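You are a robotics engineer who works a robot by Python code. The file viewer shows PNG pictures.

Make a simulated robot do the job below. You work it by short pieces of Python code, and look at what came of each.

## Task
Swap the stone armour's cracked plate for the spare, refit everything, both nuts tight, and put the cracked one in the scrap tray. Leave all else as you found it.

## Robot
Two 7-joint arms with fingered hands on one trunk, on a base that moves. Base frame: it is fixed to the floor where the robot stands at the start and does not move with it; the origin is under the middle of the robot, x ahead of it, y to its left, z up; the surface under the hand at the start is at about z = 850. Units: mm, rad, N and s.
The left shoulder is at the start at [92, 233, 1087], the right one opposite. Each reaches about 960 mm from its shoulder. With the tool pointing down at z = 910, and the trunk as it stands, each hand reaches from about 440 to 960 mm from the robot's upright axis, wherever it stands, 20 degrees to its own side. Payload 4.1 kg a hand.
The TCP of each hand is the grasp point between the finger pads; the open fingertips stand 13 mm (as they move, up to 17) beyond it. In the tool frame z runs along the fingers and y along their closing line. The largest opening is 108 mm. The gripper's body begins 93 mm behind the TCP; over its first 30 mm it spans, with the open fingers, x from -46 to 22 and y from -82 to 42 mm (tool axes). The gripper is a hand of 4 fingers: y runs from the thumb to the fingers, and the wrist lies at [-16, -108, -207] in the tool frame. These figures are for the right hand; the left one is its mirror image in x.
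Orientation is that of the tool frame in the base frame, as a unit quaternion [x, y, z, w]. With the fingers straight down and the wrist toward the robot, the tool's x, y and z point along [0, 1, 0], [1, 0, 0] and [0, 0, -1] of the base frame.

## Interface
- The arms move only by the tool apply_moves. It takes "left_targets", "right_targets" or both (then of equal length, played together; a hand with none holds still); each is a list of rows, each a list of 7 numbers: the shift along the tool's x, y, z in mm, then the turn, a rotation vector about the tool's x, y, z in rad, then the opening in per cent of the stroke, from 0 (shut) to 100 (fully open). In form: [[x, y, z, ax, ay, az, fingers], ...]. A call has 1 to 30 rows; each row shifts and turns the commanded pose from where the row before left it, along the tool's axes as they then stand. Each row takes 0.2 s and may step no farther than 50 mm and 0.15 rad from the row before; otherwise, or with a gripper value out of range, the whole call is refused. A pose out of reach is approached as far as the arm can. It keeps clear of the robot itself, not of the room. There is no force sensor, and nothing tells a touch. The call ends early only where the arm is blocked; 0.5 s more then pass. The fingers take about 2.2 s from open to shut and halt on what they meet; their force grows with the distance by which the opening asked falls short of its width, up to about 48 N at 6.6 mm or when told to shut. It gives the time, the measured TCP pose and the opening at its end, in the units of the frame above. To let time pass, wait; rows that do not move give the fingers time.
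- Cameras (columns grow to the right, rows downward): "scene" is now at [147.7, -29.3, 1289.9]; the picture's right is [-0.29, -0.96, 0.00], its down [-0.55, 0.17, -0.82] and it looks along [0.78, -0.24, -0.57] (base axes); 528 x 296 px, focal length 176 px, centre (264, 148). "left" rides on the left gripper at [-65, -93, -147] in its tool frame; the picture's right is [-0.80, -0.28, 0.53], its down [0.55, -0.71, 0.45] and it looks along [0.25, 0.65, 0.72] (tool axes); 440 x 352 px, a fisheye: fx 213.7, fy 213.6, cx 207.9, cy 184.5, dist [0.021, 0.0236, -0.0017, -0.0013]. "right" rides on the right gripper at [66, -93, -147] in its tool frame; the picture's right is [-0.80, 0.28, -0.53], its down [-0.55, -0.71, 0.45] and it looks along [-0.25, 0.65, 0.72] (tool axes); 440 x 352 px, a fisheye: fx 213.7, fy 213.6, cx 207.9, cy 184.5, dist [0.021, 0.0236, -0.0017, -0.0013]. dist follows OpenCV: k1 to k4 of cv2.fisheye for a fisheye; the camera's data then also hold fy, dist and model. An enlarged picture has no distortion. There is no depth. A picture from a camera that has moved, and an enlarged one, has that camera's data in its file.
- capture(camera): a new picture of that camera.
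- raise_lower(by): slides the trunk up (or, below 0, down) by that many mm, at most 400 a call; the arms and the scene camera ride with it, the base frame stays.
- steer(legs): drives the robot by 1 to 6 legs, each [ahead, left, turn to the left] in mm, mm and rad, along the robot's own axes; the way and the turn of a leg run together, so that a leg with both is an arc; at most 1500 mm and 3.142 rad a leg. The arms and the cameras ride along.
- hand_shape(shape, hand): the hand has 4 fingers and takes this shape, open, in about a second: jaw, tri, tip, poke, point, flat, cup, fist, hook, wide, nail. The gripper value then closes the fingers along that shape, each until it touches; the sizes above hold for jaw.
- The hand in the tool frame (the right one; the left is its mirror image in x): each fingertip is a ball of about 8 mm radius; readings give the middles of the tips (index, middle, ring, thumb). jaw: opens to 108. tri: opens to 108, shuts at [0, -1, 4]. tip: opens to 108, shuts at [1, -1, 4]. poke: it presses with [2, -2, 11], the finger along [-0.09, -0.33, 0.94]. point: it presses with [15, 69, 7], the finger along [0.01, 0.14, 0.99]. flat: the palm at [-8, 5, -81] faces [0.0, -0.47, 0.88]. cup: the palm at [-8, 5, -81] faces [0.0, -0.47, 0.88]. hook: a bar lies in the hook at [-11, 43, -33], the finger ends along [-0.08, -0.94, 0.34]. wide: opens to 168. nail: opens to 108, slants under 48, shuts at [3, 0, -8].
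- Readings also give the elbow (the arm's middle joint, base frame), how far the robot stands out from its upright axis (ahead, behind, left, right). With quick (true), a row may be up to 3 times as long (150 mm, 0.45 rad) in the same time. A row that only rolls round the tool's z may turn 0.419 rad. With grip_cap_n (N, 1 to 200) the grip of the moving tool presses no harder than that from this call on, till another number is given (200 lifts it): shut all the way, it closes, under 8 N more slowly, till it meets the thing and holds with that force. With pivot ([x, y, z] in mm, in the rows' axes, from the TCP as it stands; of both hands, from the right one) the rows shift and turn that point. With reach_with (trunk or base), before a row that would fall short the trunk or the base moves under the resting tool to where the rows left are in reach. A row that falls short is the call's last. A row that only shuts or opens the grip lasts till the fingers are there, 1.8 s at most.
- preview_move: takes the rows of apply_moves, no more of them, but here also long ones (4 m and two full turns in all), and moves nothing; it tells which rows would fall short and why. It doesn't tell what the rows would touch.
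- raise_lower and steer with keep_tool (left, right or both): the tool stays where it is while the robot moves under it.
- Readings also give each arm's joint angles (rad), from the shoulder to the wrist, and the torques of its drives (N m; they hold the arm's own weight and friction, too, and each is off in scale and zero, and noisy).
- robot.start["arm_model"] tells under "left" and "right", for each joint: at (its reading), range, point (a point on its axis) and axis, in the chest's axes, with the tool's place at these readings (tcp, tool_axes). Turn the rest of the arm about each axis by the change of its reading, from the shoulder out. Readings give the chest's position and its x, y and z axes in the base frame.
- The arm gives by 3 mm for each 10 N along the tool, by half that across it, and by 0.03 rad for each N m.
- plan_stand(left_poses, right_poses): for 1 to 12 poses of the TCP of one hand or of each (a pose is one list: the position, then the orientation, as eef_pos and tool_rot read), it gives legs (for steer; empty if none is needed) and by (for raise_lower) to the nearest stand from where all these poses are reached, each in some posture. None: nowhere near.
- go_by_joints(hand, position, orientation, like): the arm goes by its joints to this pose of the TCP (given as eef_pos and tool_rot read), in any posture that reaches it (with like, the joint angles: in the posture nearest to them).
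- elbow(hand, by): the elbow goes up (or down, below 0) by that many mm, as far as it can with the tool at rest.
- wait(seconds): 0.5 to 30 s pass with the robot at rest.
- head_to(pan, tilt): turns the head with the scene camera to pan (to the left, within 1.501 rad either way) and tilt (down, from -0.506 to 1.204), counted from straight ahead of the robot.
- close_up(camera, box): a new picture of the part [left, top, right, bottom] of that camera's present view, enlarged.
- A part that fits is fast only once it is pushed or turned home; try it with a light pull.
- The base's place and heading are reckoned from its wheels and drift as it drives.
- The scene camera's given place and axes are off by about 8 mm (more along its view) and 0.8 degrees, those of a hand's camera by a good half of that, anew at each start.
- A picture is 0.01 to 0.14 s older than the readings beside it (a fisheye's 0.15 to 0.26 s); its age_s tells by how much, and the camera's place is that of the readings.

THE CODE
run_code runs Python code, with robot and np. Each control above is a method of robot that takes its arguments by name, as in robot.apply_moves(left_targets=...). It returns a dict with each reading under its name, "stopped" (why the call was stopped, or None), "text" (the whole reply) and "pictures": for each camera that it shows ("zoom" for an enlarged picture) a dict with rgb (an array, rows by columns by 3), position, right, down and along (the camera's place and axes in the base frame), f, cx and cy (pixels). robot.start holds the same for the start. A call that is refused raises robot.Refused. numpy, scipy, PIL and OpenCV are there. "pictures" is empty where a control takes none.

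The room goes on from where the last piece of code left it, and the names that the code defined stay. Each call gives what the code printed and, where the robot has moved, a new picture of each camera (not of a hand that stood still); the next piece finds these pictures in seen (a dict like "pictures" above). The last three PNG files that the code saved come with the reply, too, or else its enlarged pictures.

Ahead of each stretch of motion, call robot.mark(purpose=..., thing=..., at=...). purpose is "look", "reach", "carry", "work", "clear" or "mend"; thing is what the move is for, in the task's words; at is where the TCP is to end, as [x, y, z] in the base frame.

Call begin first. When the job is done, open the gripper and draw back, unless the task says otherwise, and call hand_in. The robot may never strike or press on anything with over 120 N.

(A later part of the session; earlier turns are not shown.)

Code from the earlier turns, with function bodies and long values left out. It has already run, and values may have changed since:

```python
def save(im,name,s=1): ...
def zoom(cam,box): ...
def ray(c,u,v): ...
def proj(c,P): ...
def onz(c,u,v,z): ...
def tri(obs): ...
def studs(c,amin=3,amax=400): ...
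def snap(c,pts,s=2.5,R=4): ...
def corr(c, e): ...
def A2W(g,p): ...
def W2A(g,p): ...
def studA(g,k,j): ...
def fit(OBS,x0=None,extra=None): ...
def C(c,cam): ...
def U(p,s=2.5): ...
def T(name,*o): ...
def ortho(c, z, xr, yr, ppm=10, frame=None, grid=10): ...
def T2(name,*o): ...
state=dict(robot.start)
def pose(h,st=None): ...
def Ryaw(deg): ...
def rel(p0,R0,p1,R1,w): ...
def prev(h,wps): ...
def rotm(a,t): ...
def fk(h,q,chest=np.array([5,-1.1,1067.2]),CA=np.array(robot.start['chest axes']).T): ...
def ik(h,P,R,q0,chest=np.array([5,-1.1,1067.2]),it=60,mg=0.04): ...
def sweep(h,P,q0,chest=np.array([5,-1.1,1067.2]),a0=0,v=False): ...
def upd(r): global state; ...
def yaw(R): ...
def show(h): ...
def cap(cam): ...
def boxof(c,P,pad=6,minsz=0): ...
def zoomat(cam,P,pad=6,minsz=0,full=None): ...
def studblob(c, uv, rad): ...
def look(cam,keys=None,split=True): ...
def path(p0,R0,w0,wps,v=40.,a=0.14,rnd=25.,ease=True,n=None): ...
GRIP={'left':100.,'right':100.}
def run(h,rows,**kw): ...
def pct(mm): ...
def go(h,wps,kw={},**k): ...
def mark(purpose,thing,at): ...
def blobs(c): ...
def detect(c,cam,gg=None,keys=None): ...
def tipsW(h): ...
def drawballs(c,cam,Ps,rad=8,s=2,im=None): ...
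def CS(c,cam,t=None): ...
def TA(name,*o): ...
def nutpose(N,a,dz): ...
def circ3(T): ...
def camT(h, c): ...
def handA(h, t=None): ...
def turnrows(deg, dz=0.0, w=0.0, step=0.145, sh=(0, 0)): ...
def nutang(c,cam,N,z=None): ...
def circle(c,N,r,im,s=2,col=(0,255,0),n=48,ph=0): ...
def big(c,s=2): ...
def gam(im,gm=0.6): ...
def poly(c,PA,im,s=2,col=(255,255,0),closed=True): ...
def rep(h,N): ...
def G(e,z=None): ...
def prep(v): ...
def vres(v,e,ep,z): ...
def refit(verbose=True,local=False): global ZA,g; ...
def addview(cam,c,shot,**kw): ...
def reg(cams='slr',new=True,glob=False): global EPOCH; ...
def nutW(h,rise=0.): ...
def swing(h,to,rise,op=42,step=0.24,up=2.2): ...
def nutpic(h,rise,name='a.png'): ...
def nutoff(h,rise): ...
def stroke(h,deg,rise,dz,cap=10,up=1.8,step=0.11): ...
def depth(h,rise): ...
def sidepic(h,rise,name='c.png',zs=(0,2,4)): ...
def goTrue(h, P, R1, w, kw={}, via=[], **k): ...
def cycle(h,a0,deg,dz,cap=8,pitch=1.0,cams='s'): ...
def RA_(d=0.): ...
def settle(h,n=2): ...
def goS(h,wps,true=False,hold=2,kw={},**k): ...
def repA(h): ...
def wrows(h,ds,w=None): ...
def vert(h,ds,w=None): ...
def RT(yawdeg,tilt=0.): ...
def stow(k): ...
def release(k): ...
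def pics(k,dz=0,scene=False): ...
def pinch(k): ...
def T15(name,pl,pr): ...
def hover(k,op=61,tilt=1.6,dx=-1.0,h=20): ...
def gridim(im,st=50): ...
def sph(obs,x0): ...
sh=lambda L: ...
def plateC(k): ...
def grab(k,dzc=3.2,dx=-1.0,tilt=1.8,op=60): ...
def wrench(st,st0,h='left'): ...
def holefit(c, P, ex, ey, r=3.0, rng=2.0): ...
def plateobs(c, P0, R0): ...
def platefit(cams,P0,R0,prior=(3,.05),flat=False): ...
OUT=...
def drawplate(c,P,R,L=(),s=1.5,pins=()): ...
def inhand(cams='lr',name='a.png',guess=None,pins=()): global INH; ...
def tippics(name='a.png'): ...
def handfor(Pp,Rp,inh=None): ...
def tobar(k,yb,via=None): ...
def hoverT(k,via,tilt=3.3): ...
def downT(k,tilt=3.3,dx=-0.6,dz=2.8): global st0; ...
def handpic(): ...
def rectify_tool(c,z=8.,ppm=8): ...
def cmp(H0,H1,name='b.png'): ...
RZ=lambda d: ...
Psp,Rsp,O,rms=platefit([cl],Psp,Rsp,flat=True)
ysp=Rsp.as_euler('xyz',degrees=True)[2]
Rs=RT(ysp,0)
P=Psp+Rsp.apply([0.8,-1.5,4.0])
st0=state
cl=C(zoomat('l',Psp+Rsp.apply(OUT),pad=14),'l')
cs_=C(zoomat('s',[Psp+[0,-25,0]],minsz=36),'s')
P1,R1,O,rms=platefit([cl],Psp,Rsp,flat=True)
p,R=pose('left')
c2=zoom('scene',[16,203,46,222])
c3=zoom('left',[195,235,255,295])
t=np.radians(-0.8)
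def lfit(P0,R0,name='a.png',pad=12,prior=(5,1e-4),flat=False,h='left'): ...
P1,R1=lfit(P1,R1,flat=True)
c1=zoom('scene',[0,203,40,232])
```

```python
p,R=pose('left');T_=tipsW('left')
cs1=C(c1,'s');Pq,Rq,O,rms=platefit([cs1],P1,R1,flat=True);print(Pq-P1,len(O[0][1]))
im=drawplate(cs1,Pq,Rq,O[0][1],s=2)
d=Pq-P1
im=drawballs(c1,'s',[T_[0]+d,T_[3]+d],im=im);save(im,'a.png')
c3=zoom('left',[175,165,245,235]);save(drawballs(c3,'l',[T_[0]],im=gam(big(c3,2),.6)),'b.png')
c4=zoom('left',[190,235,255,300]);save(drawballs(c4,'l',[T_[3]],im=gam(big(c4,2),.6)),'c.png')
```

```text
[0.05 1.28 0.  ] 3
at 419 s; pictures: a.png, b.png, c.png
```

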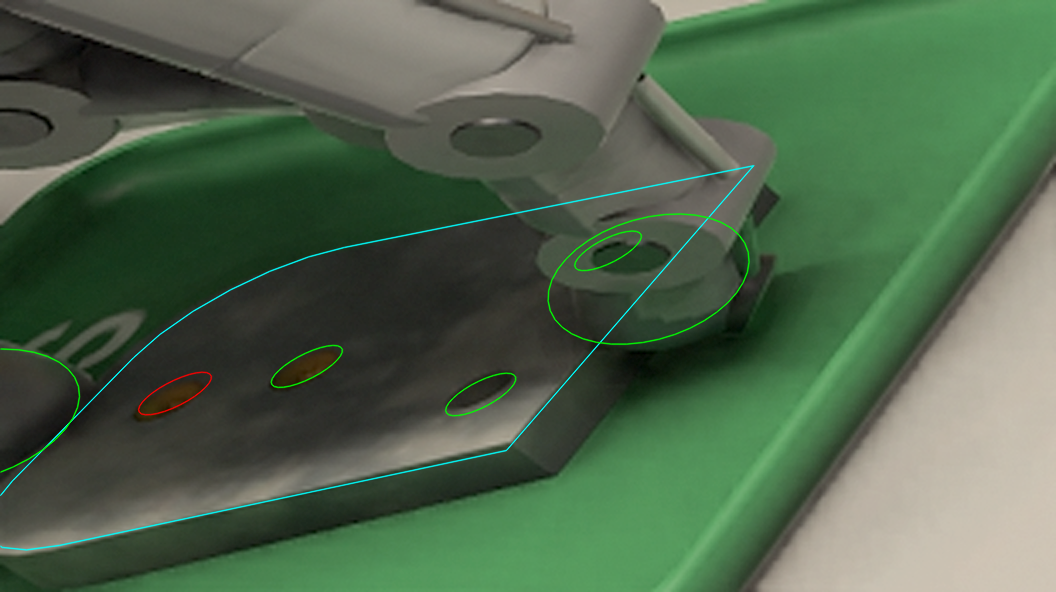

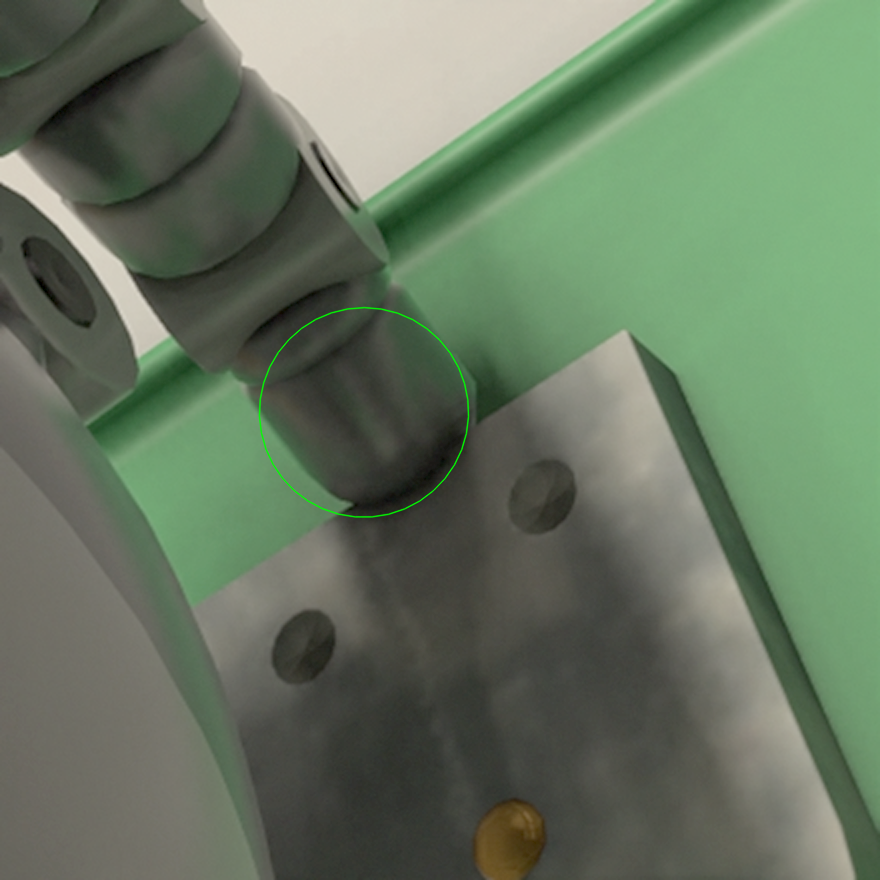

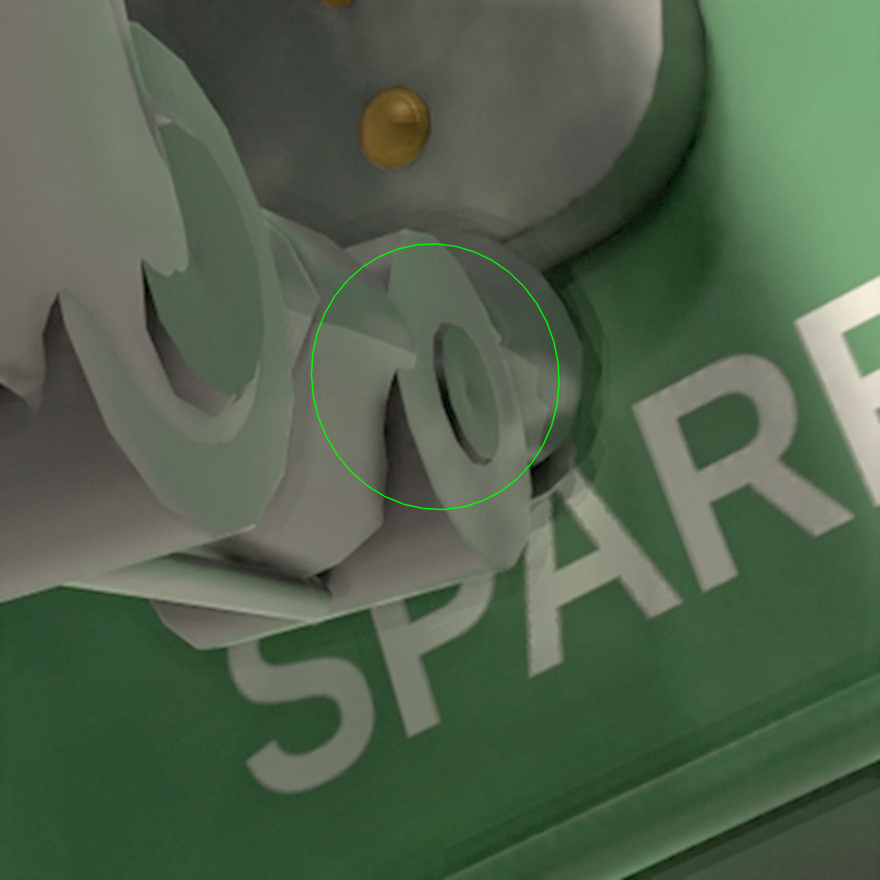

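```python
mark('carry','spare plate',pose('left')[0]+[0,0,11])
H0=handpic()
run('left',vert('left',(2,2,2,3,3,2,0,0)));show('left');H1=handpic();cmp(H0,H1)
p,R=pose('left');P1,R1=lfit(p+R.apply([1.65,-1,7.4]),R1,prior=(3,.03))
c1=zoom('scene',[0,200,40,230]);save(gam(big(c1,2),.6),'c.png')
```

```text
left t 420.6 [635.5 366.9 875.7] A [-58.67 572.5   -1.67] yaw -85.99 z [ -0.09  -0.69 -57.3 ] w 42.6
   tips [[-0.7, 29.1, 4.0], [8.9, -2.6, -63.6], [27.7, -4.9, -71.0], [2.1, -29.9, 3.2]] 
   q [1.396, 1.459, -1.491, 1.257, 2.492, -1.391, -1.539] tau [19.88, 7.88, 9.31, -2.04, -0.26, 0.04, 0.08]
plate [634.11 372.83 867.73] [  6.09  -4.95 -86.54] in tool [-0.96 -6.11  7.9 ] rms 0.11 3
at 421 s; pictures: scene, left, b.png, a.png, c.png
```

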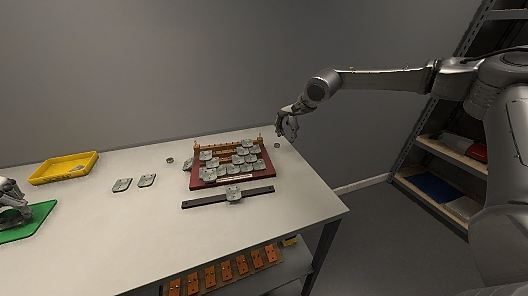

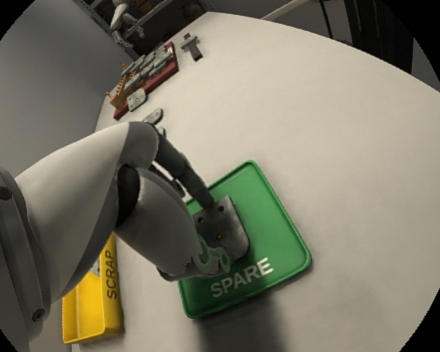

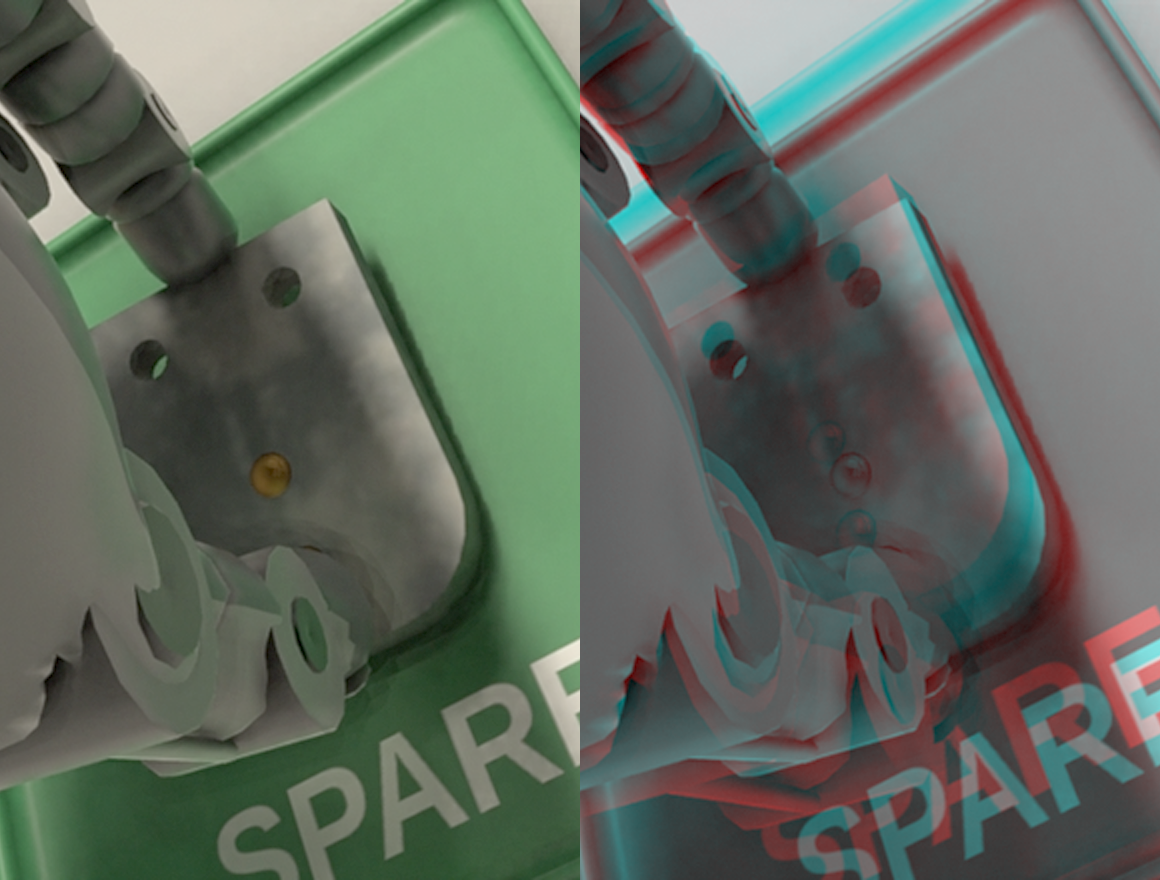

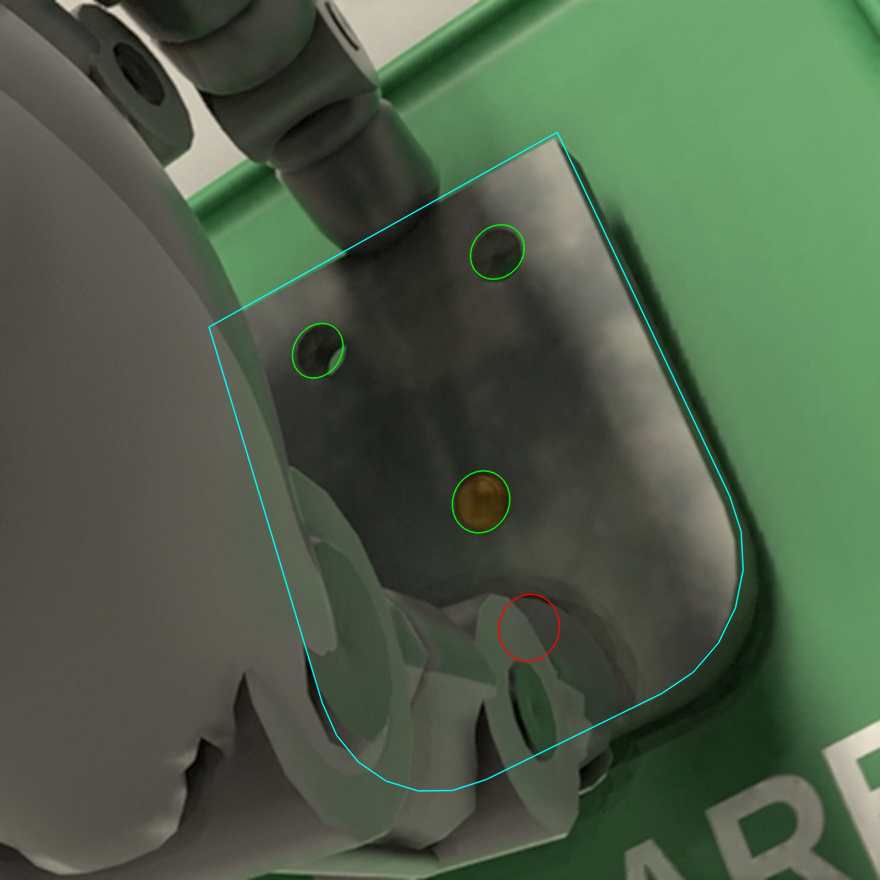

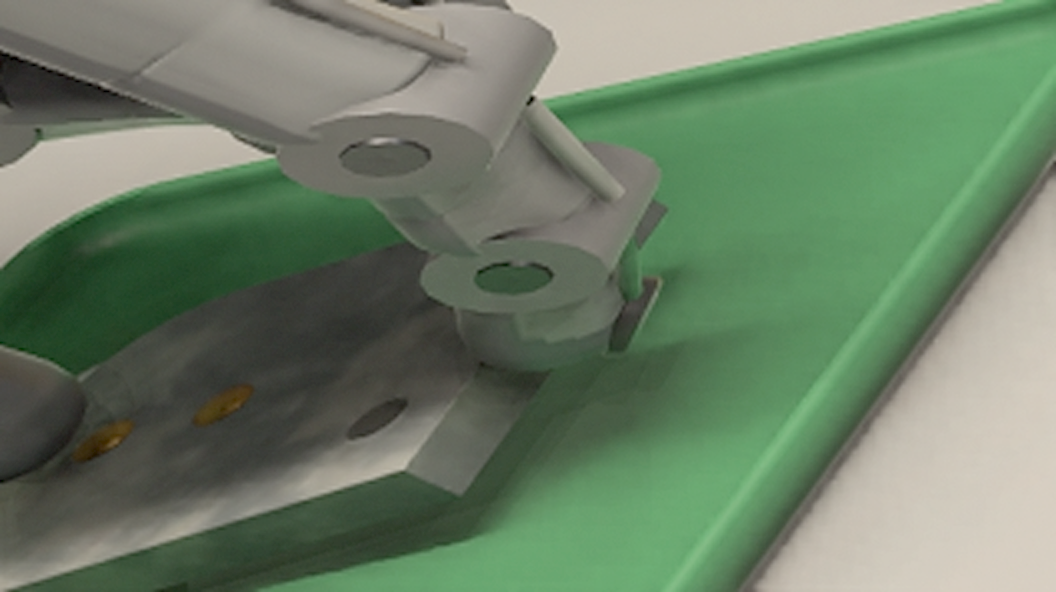

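```python
p,R=pose('left');mark('mend','spare plate',[636,368,890])
run('left',[[0,0,0.5,0.05,0,0,pct(50)],[0,0,0,0,0,0,pct(64)]],grip_cap_n=5)
goS('left',[(np.array([636,368,892.]),RT(-75,0),pct(75))],v=20,hold=0)
upd(robot.hand_shape(shape='nail',hand='left'));GRIP['left']=100
goS('left',[(np.array([636,370,886.]),RT(3.5,0),pct(52))],v=20,hold=2)
show('left')
P1,R1=lfit(np.array([636,370,858.6]),Rsp,flat=True,pad=25)
c1=zoom('scene',[0,185,60,240]);save(gam(big(c1,2),.6),'b.png')
```

```text
left t 427.1 [637.2 371.6 883.9] A [-57.22 577.28   6.53] yaw 3.56 z [ -0.24  -0.25 -57.3 ] w 53.2
   tips [[0.6, 32.1, -4.9], [9.7, -4.1, -52.5], [26.9, -8.5, -58.9], [2.4, -33.3, -5.7]] 
   q [1.553, 1.766, -1.836, 2.012, 1.203, -0.66, 0.866] tau [14.58, 3.55, 10.18, -2.05, -1.31, 0.69, 0.03]
plate [638.14 370.21 858.6 ] [  0.    -0.   -87.29] in tool [-1.34  0.96 25.3 ] rms 0.17 4
at 427 s; pictures: scene, left, a.png, b.png
```

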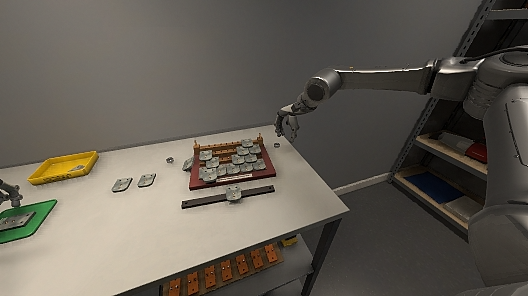

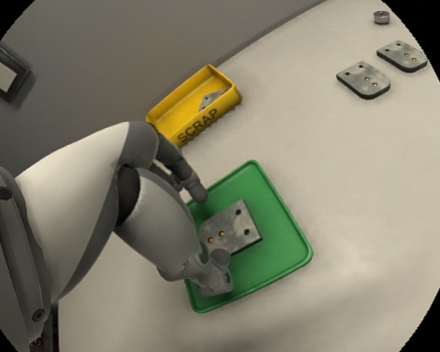

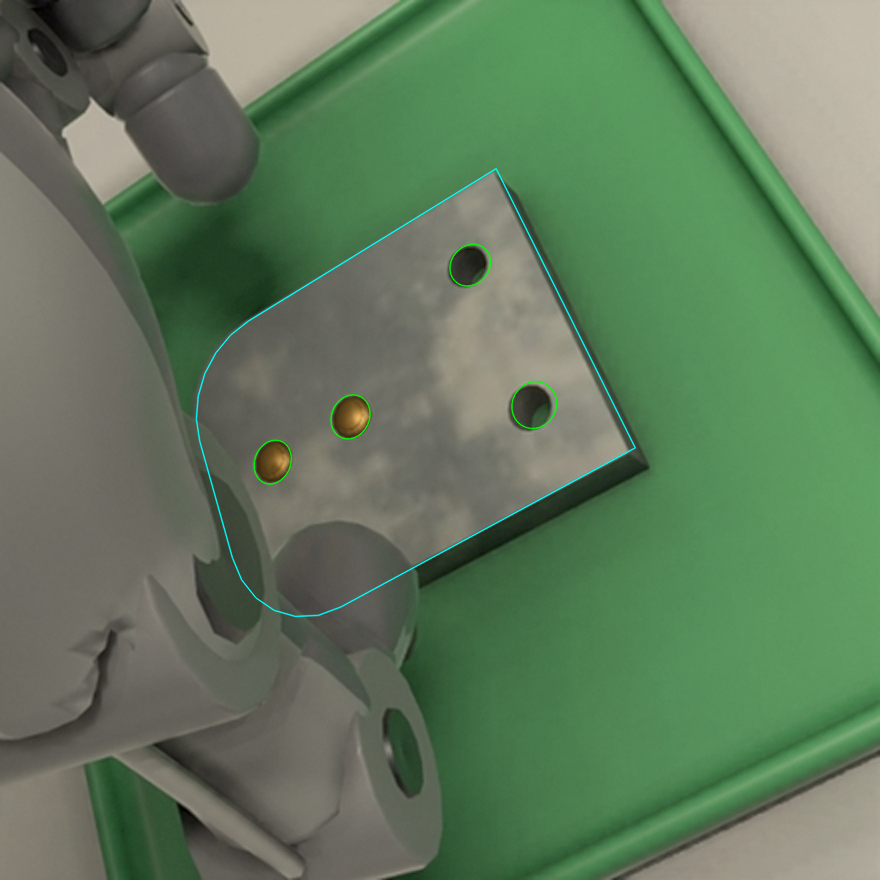

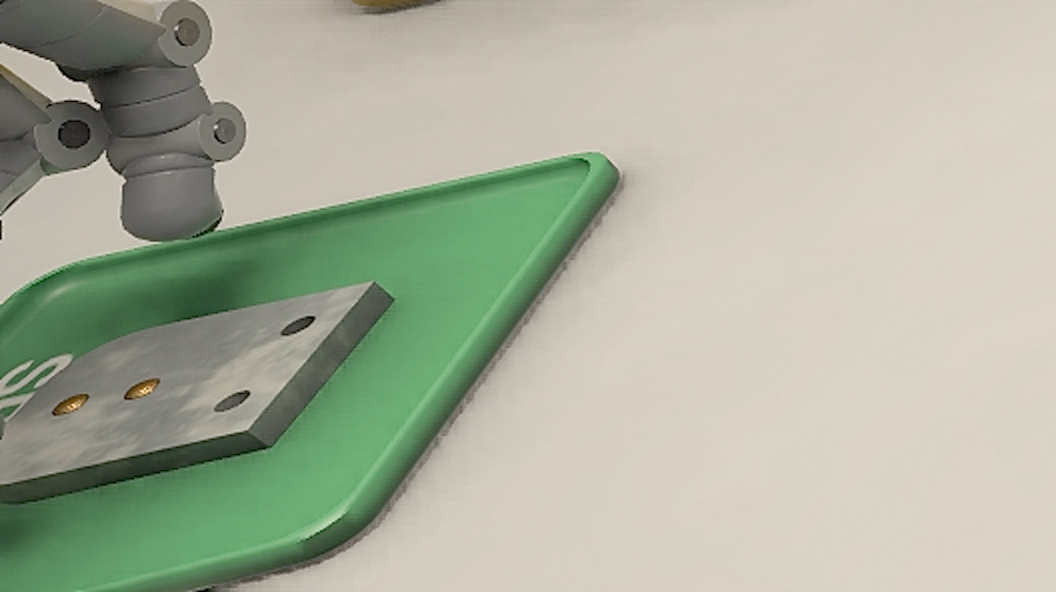

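```python
T_=tipsW('left')
c3=zoom('left',[190,235,255,300]);save(gam(big(c3,2),.5),'a.png')
c4=zoom('left',[165,155,225,215]);save(gam(big(c4,2),.5),'b.png')
c1=zoom('scene',[0,183,24,203]);save(gam(big(c1,2),.5),'c.png')
print(state['head pan, tilt'],state['text'][:1500])
```

```text
[-0.293, 0.607] time: 427.1
left_eef_pos: [637.2, 371.6, 883.9]
left_tool_rot: [0.685, 0.729, -0.003, 0.0]
left_width: 53.2
left_shape: nail
left_fingertips: [[0.6, 32.1, -4.9], [9.7, -4.1, -52.5], [26.9, -8.5, -58.9], [2.4, -33.3, -5.7]]
left_joint angles: [1.553, 1.766, -1.836, 2.012, 1.203, -0.66, 0.866]
left_joint torques: [14.58, 3.55, 10.18, -2.05, -1.31, 0.69, 0.03]
left_elbow: [203.9, 445.0, 1189.6]
right_eef_pos: [716.1, -422.1, 944.4]
right_tool_rot: [0.591, 0.807, 0.002, -0.002]
right_width: 42.1
right_shape: tri
right_fingertips: [[10.1, 28.7, 4.0], [-8.1, 29.2, 4.0], [-27.0, -8.8, -60.5], [-2.3, -29.8, 3.2]]
right_joint angles: [1.71, 1.33, -1.686, 1.602, -1.447, 0.785, -2.803]
right_joint torques: [21.32, 3.33, 9.81, -3.18, 0.81, -0.83, -0.02]
right_elbow: [354.2, -670.8, 1211.6]
left joints allow a turn about the tool's z of: [3.316, -2.443]
trunk travel left (down, up): [-573.0, 367.0]
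robot x, y, heading: [40.8, -149.8, 0.003]
stands out: [747.0, 289.0, 676.0, 603.0]
chest position: [43.8, -148.9, 1065.8]
chest axes: [[1.0, -0.0006, -0.0036], [0.0006, 1.0, -0.0006], [0.0036, 0.0006, 1.0]]
head pan, tilt: [-0.293, 0.607]
at 427 s; pictures: a.png, b.png, c.png
```

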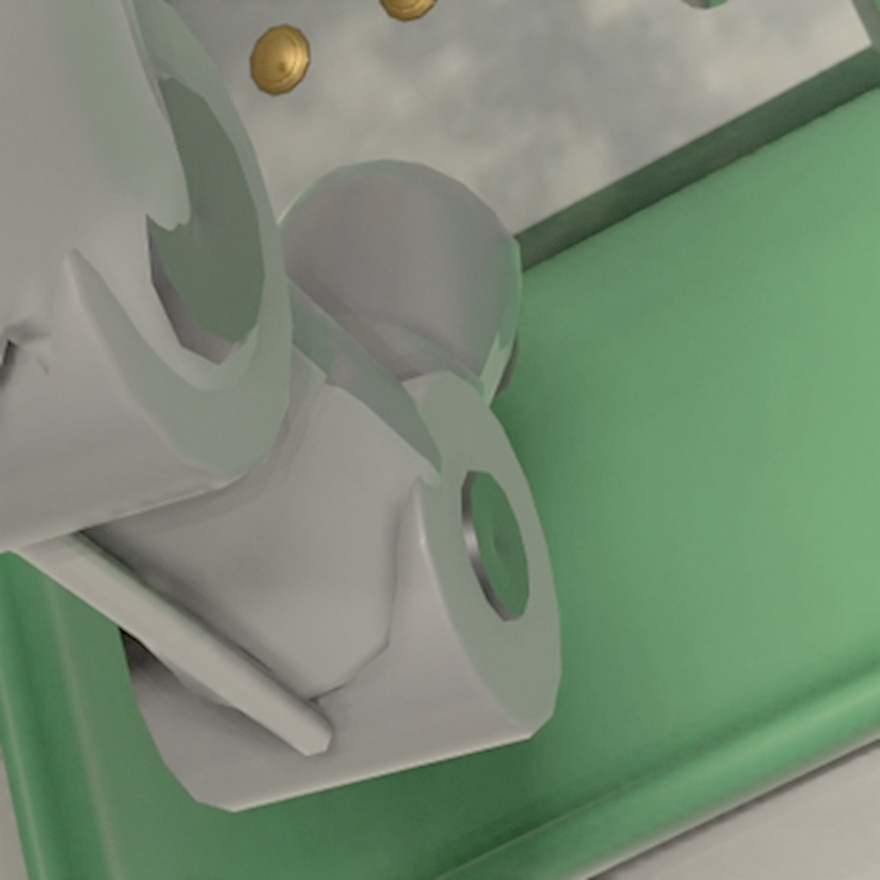

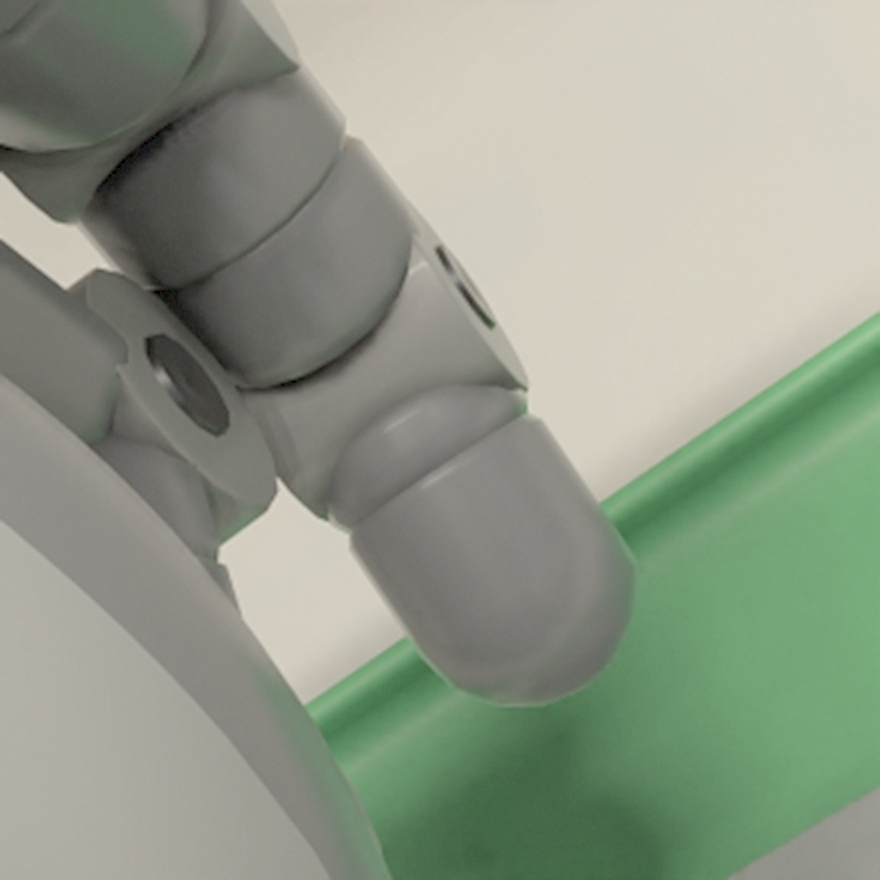

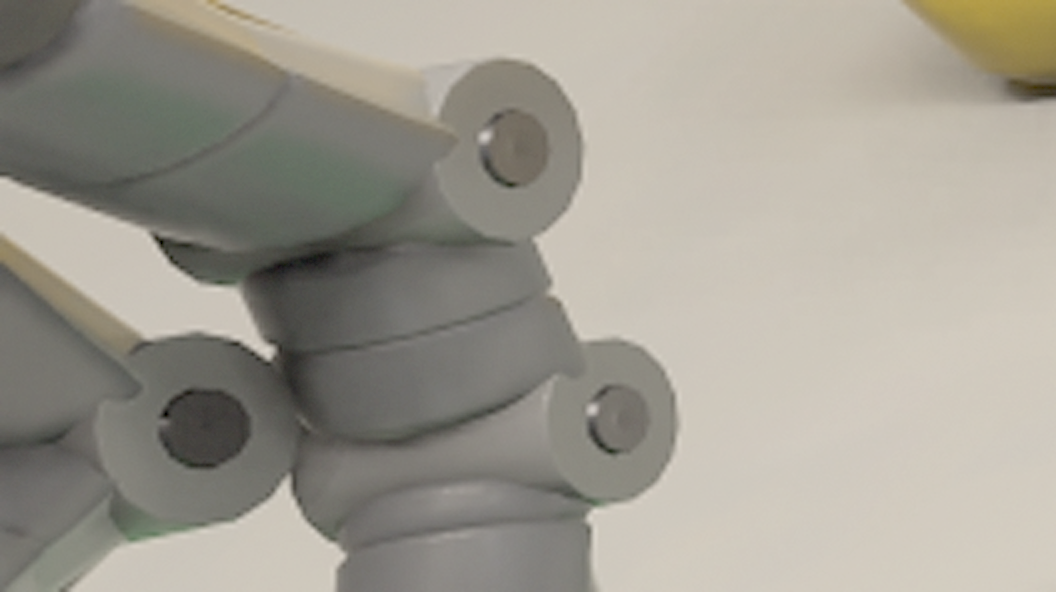

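```python
Psp,Rsp=P1,R1;ysp=Rsp.as_euler('xyz',degrees=True)[2];Rn=RT(ysp+90,0)
P=Psp-Rn.apply([1.5,-0.6,0])+[0,0,7.5];mark('reach','spare plate',P+[0,0,-12])
goS('left',[(P+[0,0,7],Rn,pct(48.5)),(P,Rn,pct(48.5))],v=6,hold=3)
show('left');P1,R1=lfit(Psp,Rsp,flat=True,pad=20)
c1=zoom('scene',[0,195,40,232]);save(gam(big(c1,2),.6),'b.png')
```

```text
left t 428.8 [637.9 367.1 866.5] A [-56.29 572.82 -10.87] yaw 2.92 z [  0.32   0.17 -57.3 ] w 49.0
   tips [[0.5, 31.8, -8.9], [10.0, -4.0, -50.4], [26.7, -8.1, -58.8], [2.4, -33.4, -8.2]] 
   q [1.506, 1.751, -1.843, 2.014, 1.117, -0.614, 0.927] tau [14.09, 5.01, 10.04, -1.53, -1.41, 0.68, 0.1]
plate [636.79 369.71 858.6 ] [  0.    -0.   -87.18] in tool [ 2.64 -1.03  7.9 ] rms 0.22 3
at 429 s; pictures: scene, left, a.png, b.png
```

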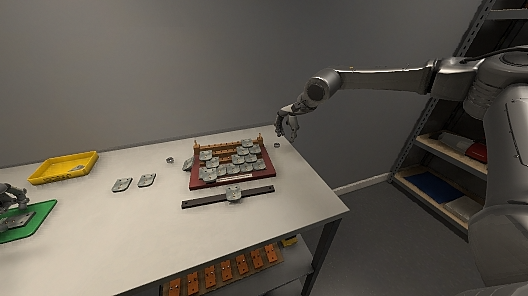

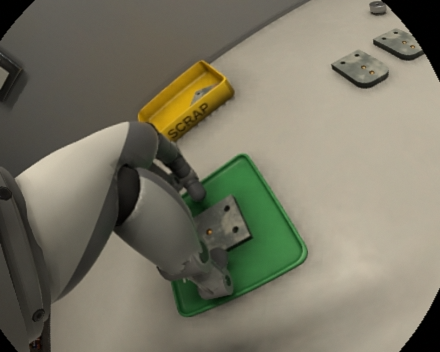

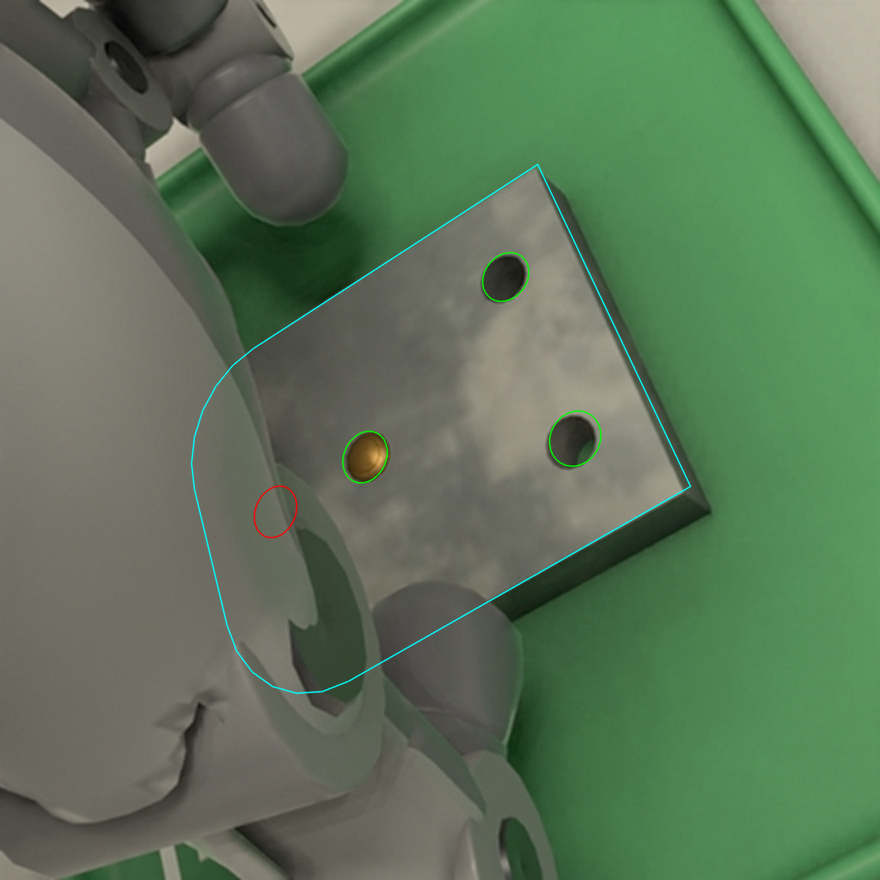

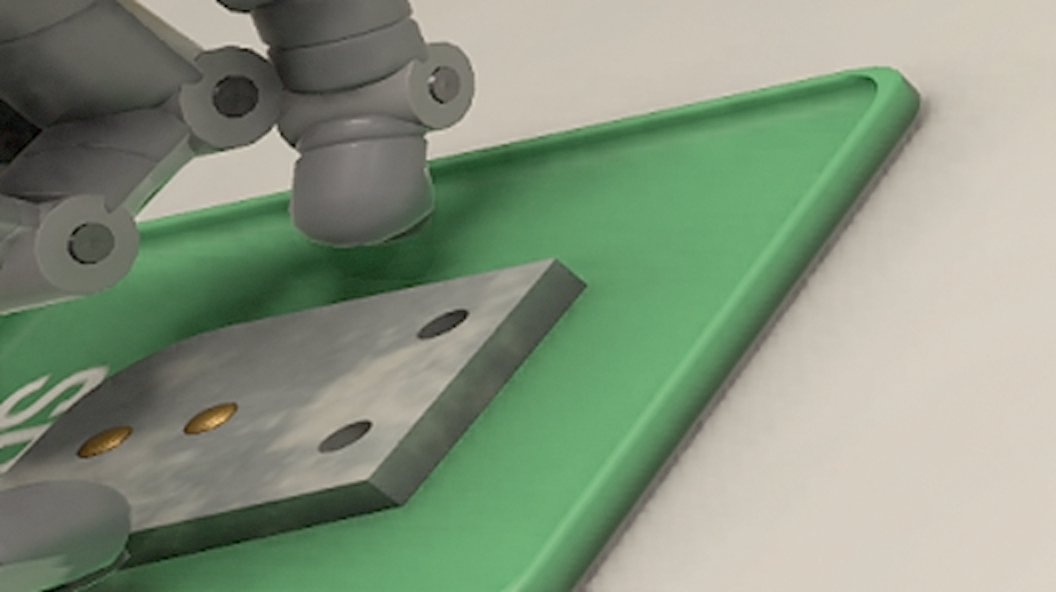

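```python
st0=state;w=GRIP['left']
run('left',[[0.6,-0.1,3,0,0,0,w],[0.4,-0.1,4,0,0,0,w],[0,0,3.5,0,0,0,w],[0,0,2.5,0,0,0,w],[0,0,1.0,0,0,0,w],[0,0,0,0,0,0,w]])
show('left');print(wrench(state,st0));P1,R1=lfit(P1,R1,flat=True,pad=20)
c1=zoom('scene',[0,205,34,232]);save(gam(big(c1,2),.6),'b.png')
```

```text
left t 430.1 [638.4 368.5 855.5] A [-55.86 574.25 -21.87] yaw 2.92 z [  0.32   0.17 -57.3 ] w 48.2
   tips [[0.5, 31.8, -8.9], [10.0, -4.0, -50.4], [26.7, -8.1, -58.8], [2.0, -33.1, -8.8]] 
   q [1.478, 1.742, -1.848, 2.005, 1.082, -0.588, 0.951] tau [12.36, 3.84, 7.77, -1.28, -0.9, 0.27, -0.02]
[(-45, array([-0.6,  0.2, -4.9]), 1.58), (-20, array([-0.1,  0.2, -5. ]), 1.46), (0, array([ 0.2,  0.2, -4.9]), 1.39), (20, array([ 0.5,  0.2, -4.9]), 1.34), (45, array([ 0.7,  0.1, -4.7]), 1.3)]
plate [637.89 369.9  858.6 ] [  0.    -0.   -87.45] in tool [ 1.43 -0.42 -3.09] rms 0.23 3
at 430 s; pictures: scene, left, a.png, b.png
```

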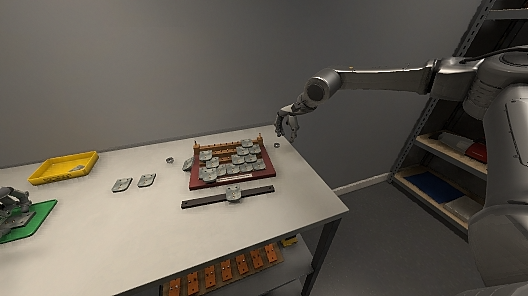

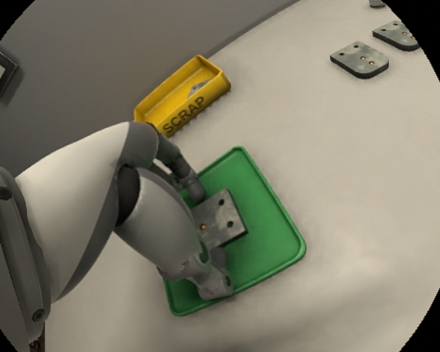

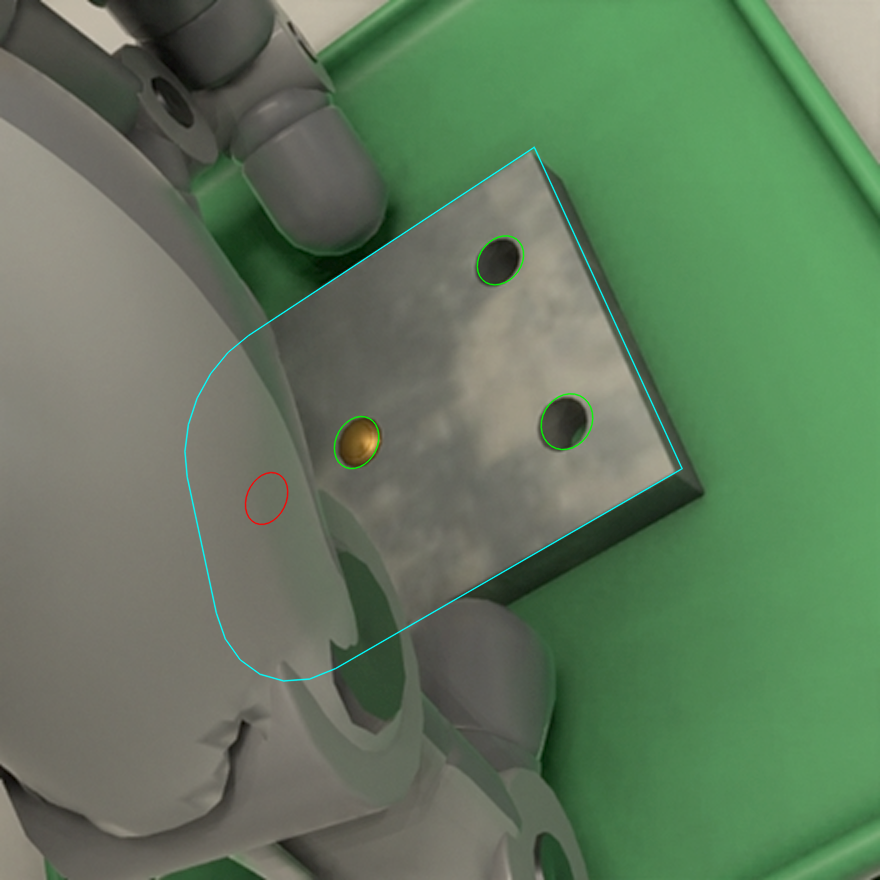

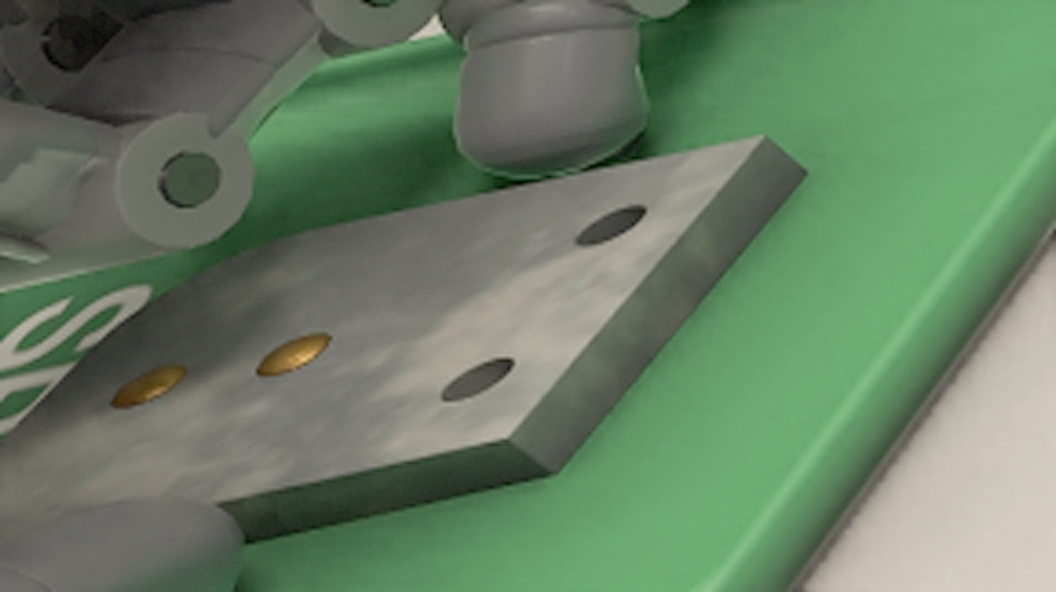

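```python
run('left',[[0,0,0,0,0,0,0]],grip_cap_n=5)
show('left');print(wrench(state,st0));P1,R1=lfit(P1,R1,pad=20,prior=(2,.02))
c1=zoom('scene',[0,205,34,232]);save(gam(big(c1,2),.6),'b.png')
```

```text
left t 430.8 [638.4 367.8 854.8] A [-55.82 573.55 -22.57] yaw 2.92 z [  0.48   0.17 -57.3 ] w 42.6
   tips [[-1.3, 28.2, -7.6], [10.0, -4.0, -50.4], [26.7, -8.1, -58.8], [0.7, -29.4, -9.0]] 
   q [1.477, 1.742, -1.848, 2.005, 1.079, -0.585, 0.953] tau [11.8, 4.44, 7.86, -1.0, -0.95, 0.27, 0.03]
[(-45, array([-1.4,  0. , -4.4]), 0.44), (-20, array([-1. ,  0. , -4.3]), 0.31), (0, array([-0.8,  0. , -4.3]), 0.27), (20, array([-0.6,  0. , -4.2]), 0.3), (45, array([-0.4, -0. , -4. ]), 0.4)]
plate [640.   370.19 857.1 ] [  0.26  -1.85 -87.89] in tool [ 2.31  1.74 -2.28] rms 0.01 3
at 431 s; pictures: scene, left, a.png, b.png
```

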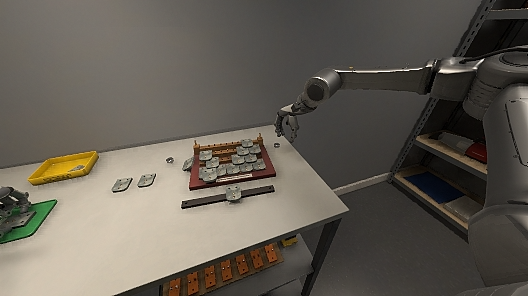

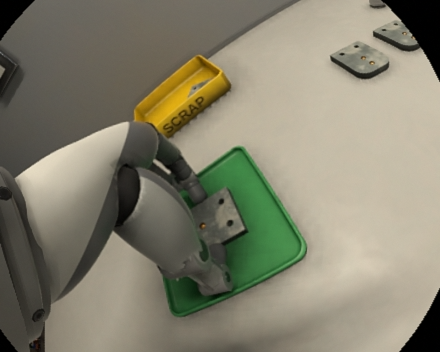

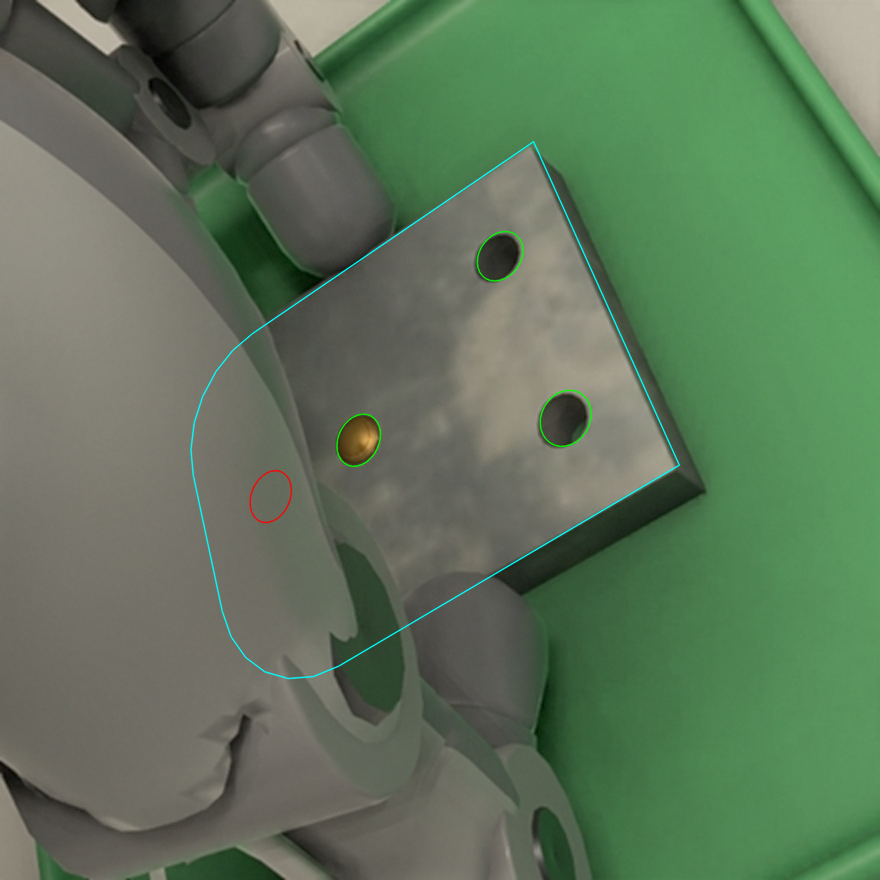

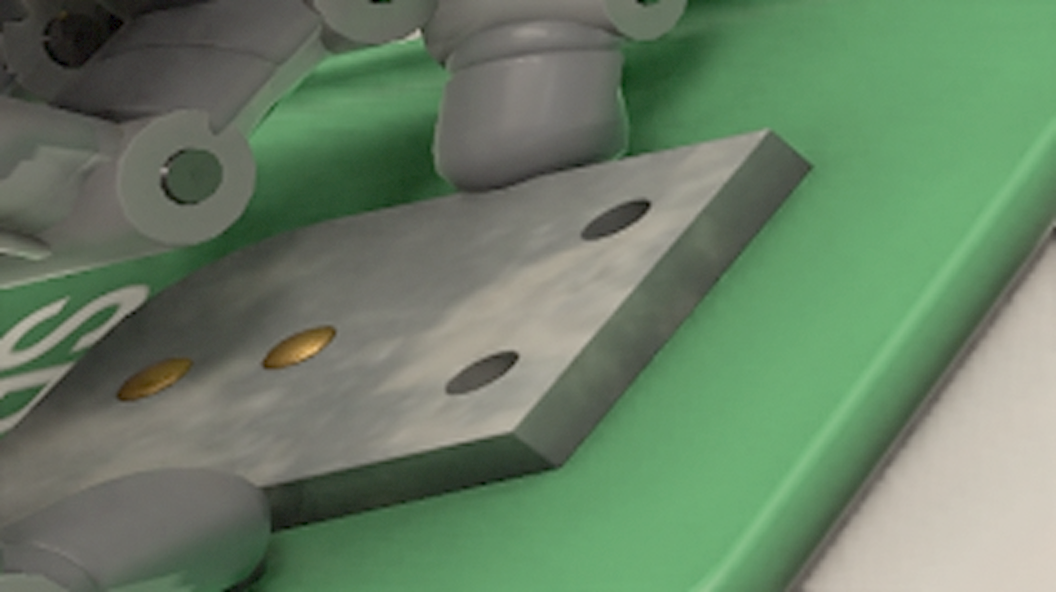

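```python
mark('carry','spare plate',pose('left')[0]+[0,0,11])
H0=handpic();p,R=pose('left');t0=R.inv().apply(P1-p)
run('left',vert('left',(4,6,3,0,0)));show('left');H1=handpic();cmp(H0,H1)
p,R=pose('left');P1,R1=lfit(p+R.apply([1.4,0,-3]),Rsp,pad=20,prior=(2,.02))
c1=zoom('scene',[0,200,40,232]);save(gam(big(c1,2),.6),'c.png')
```

```text
left t 432.3 [639.  369.7 864.8] A [-55.32 575.48 -12.57] yaw 3.00 z [  0.24   0.09 -57.3 ] w 22.2
   tips [[-1.9, 17.5, -7.5], [9.4, -4.0, -51.6], [26.7, -8.4, -60.3], [-0.3, -19.3, -9.0]] 
   q [1.496, 1.751, -1.834, 2.011, 1.121, -0.611, 0.922] tau [14.65, 4.6, 10.08, -1.75, -1.35, 0.58, 0.08]
plate [638.91 371.09 867.8 ] [  0.    -0.   -87.29] in tool [ 1.4  0.  -3. ] rms nan 0
at 433 s; pictures: scene, left, b.png, a.png, c.png
```

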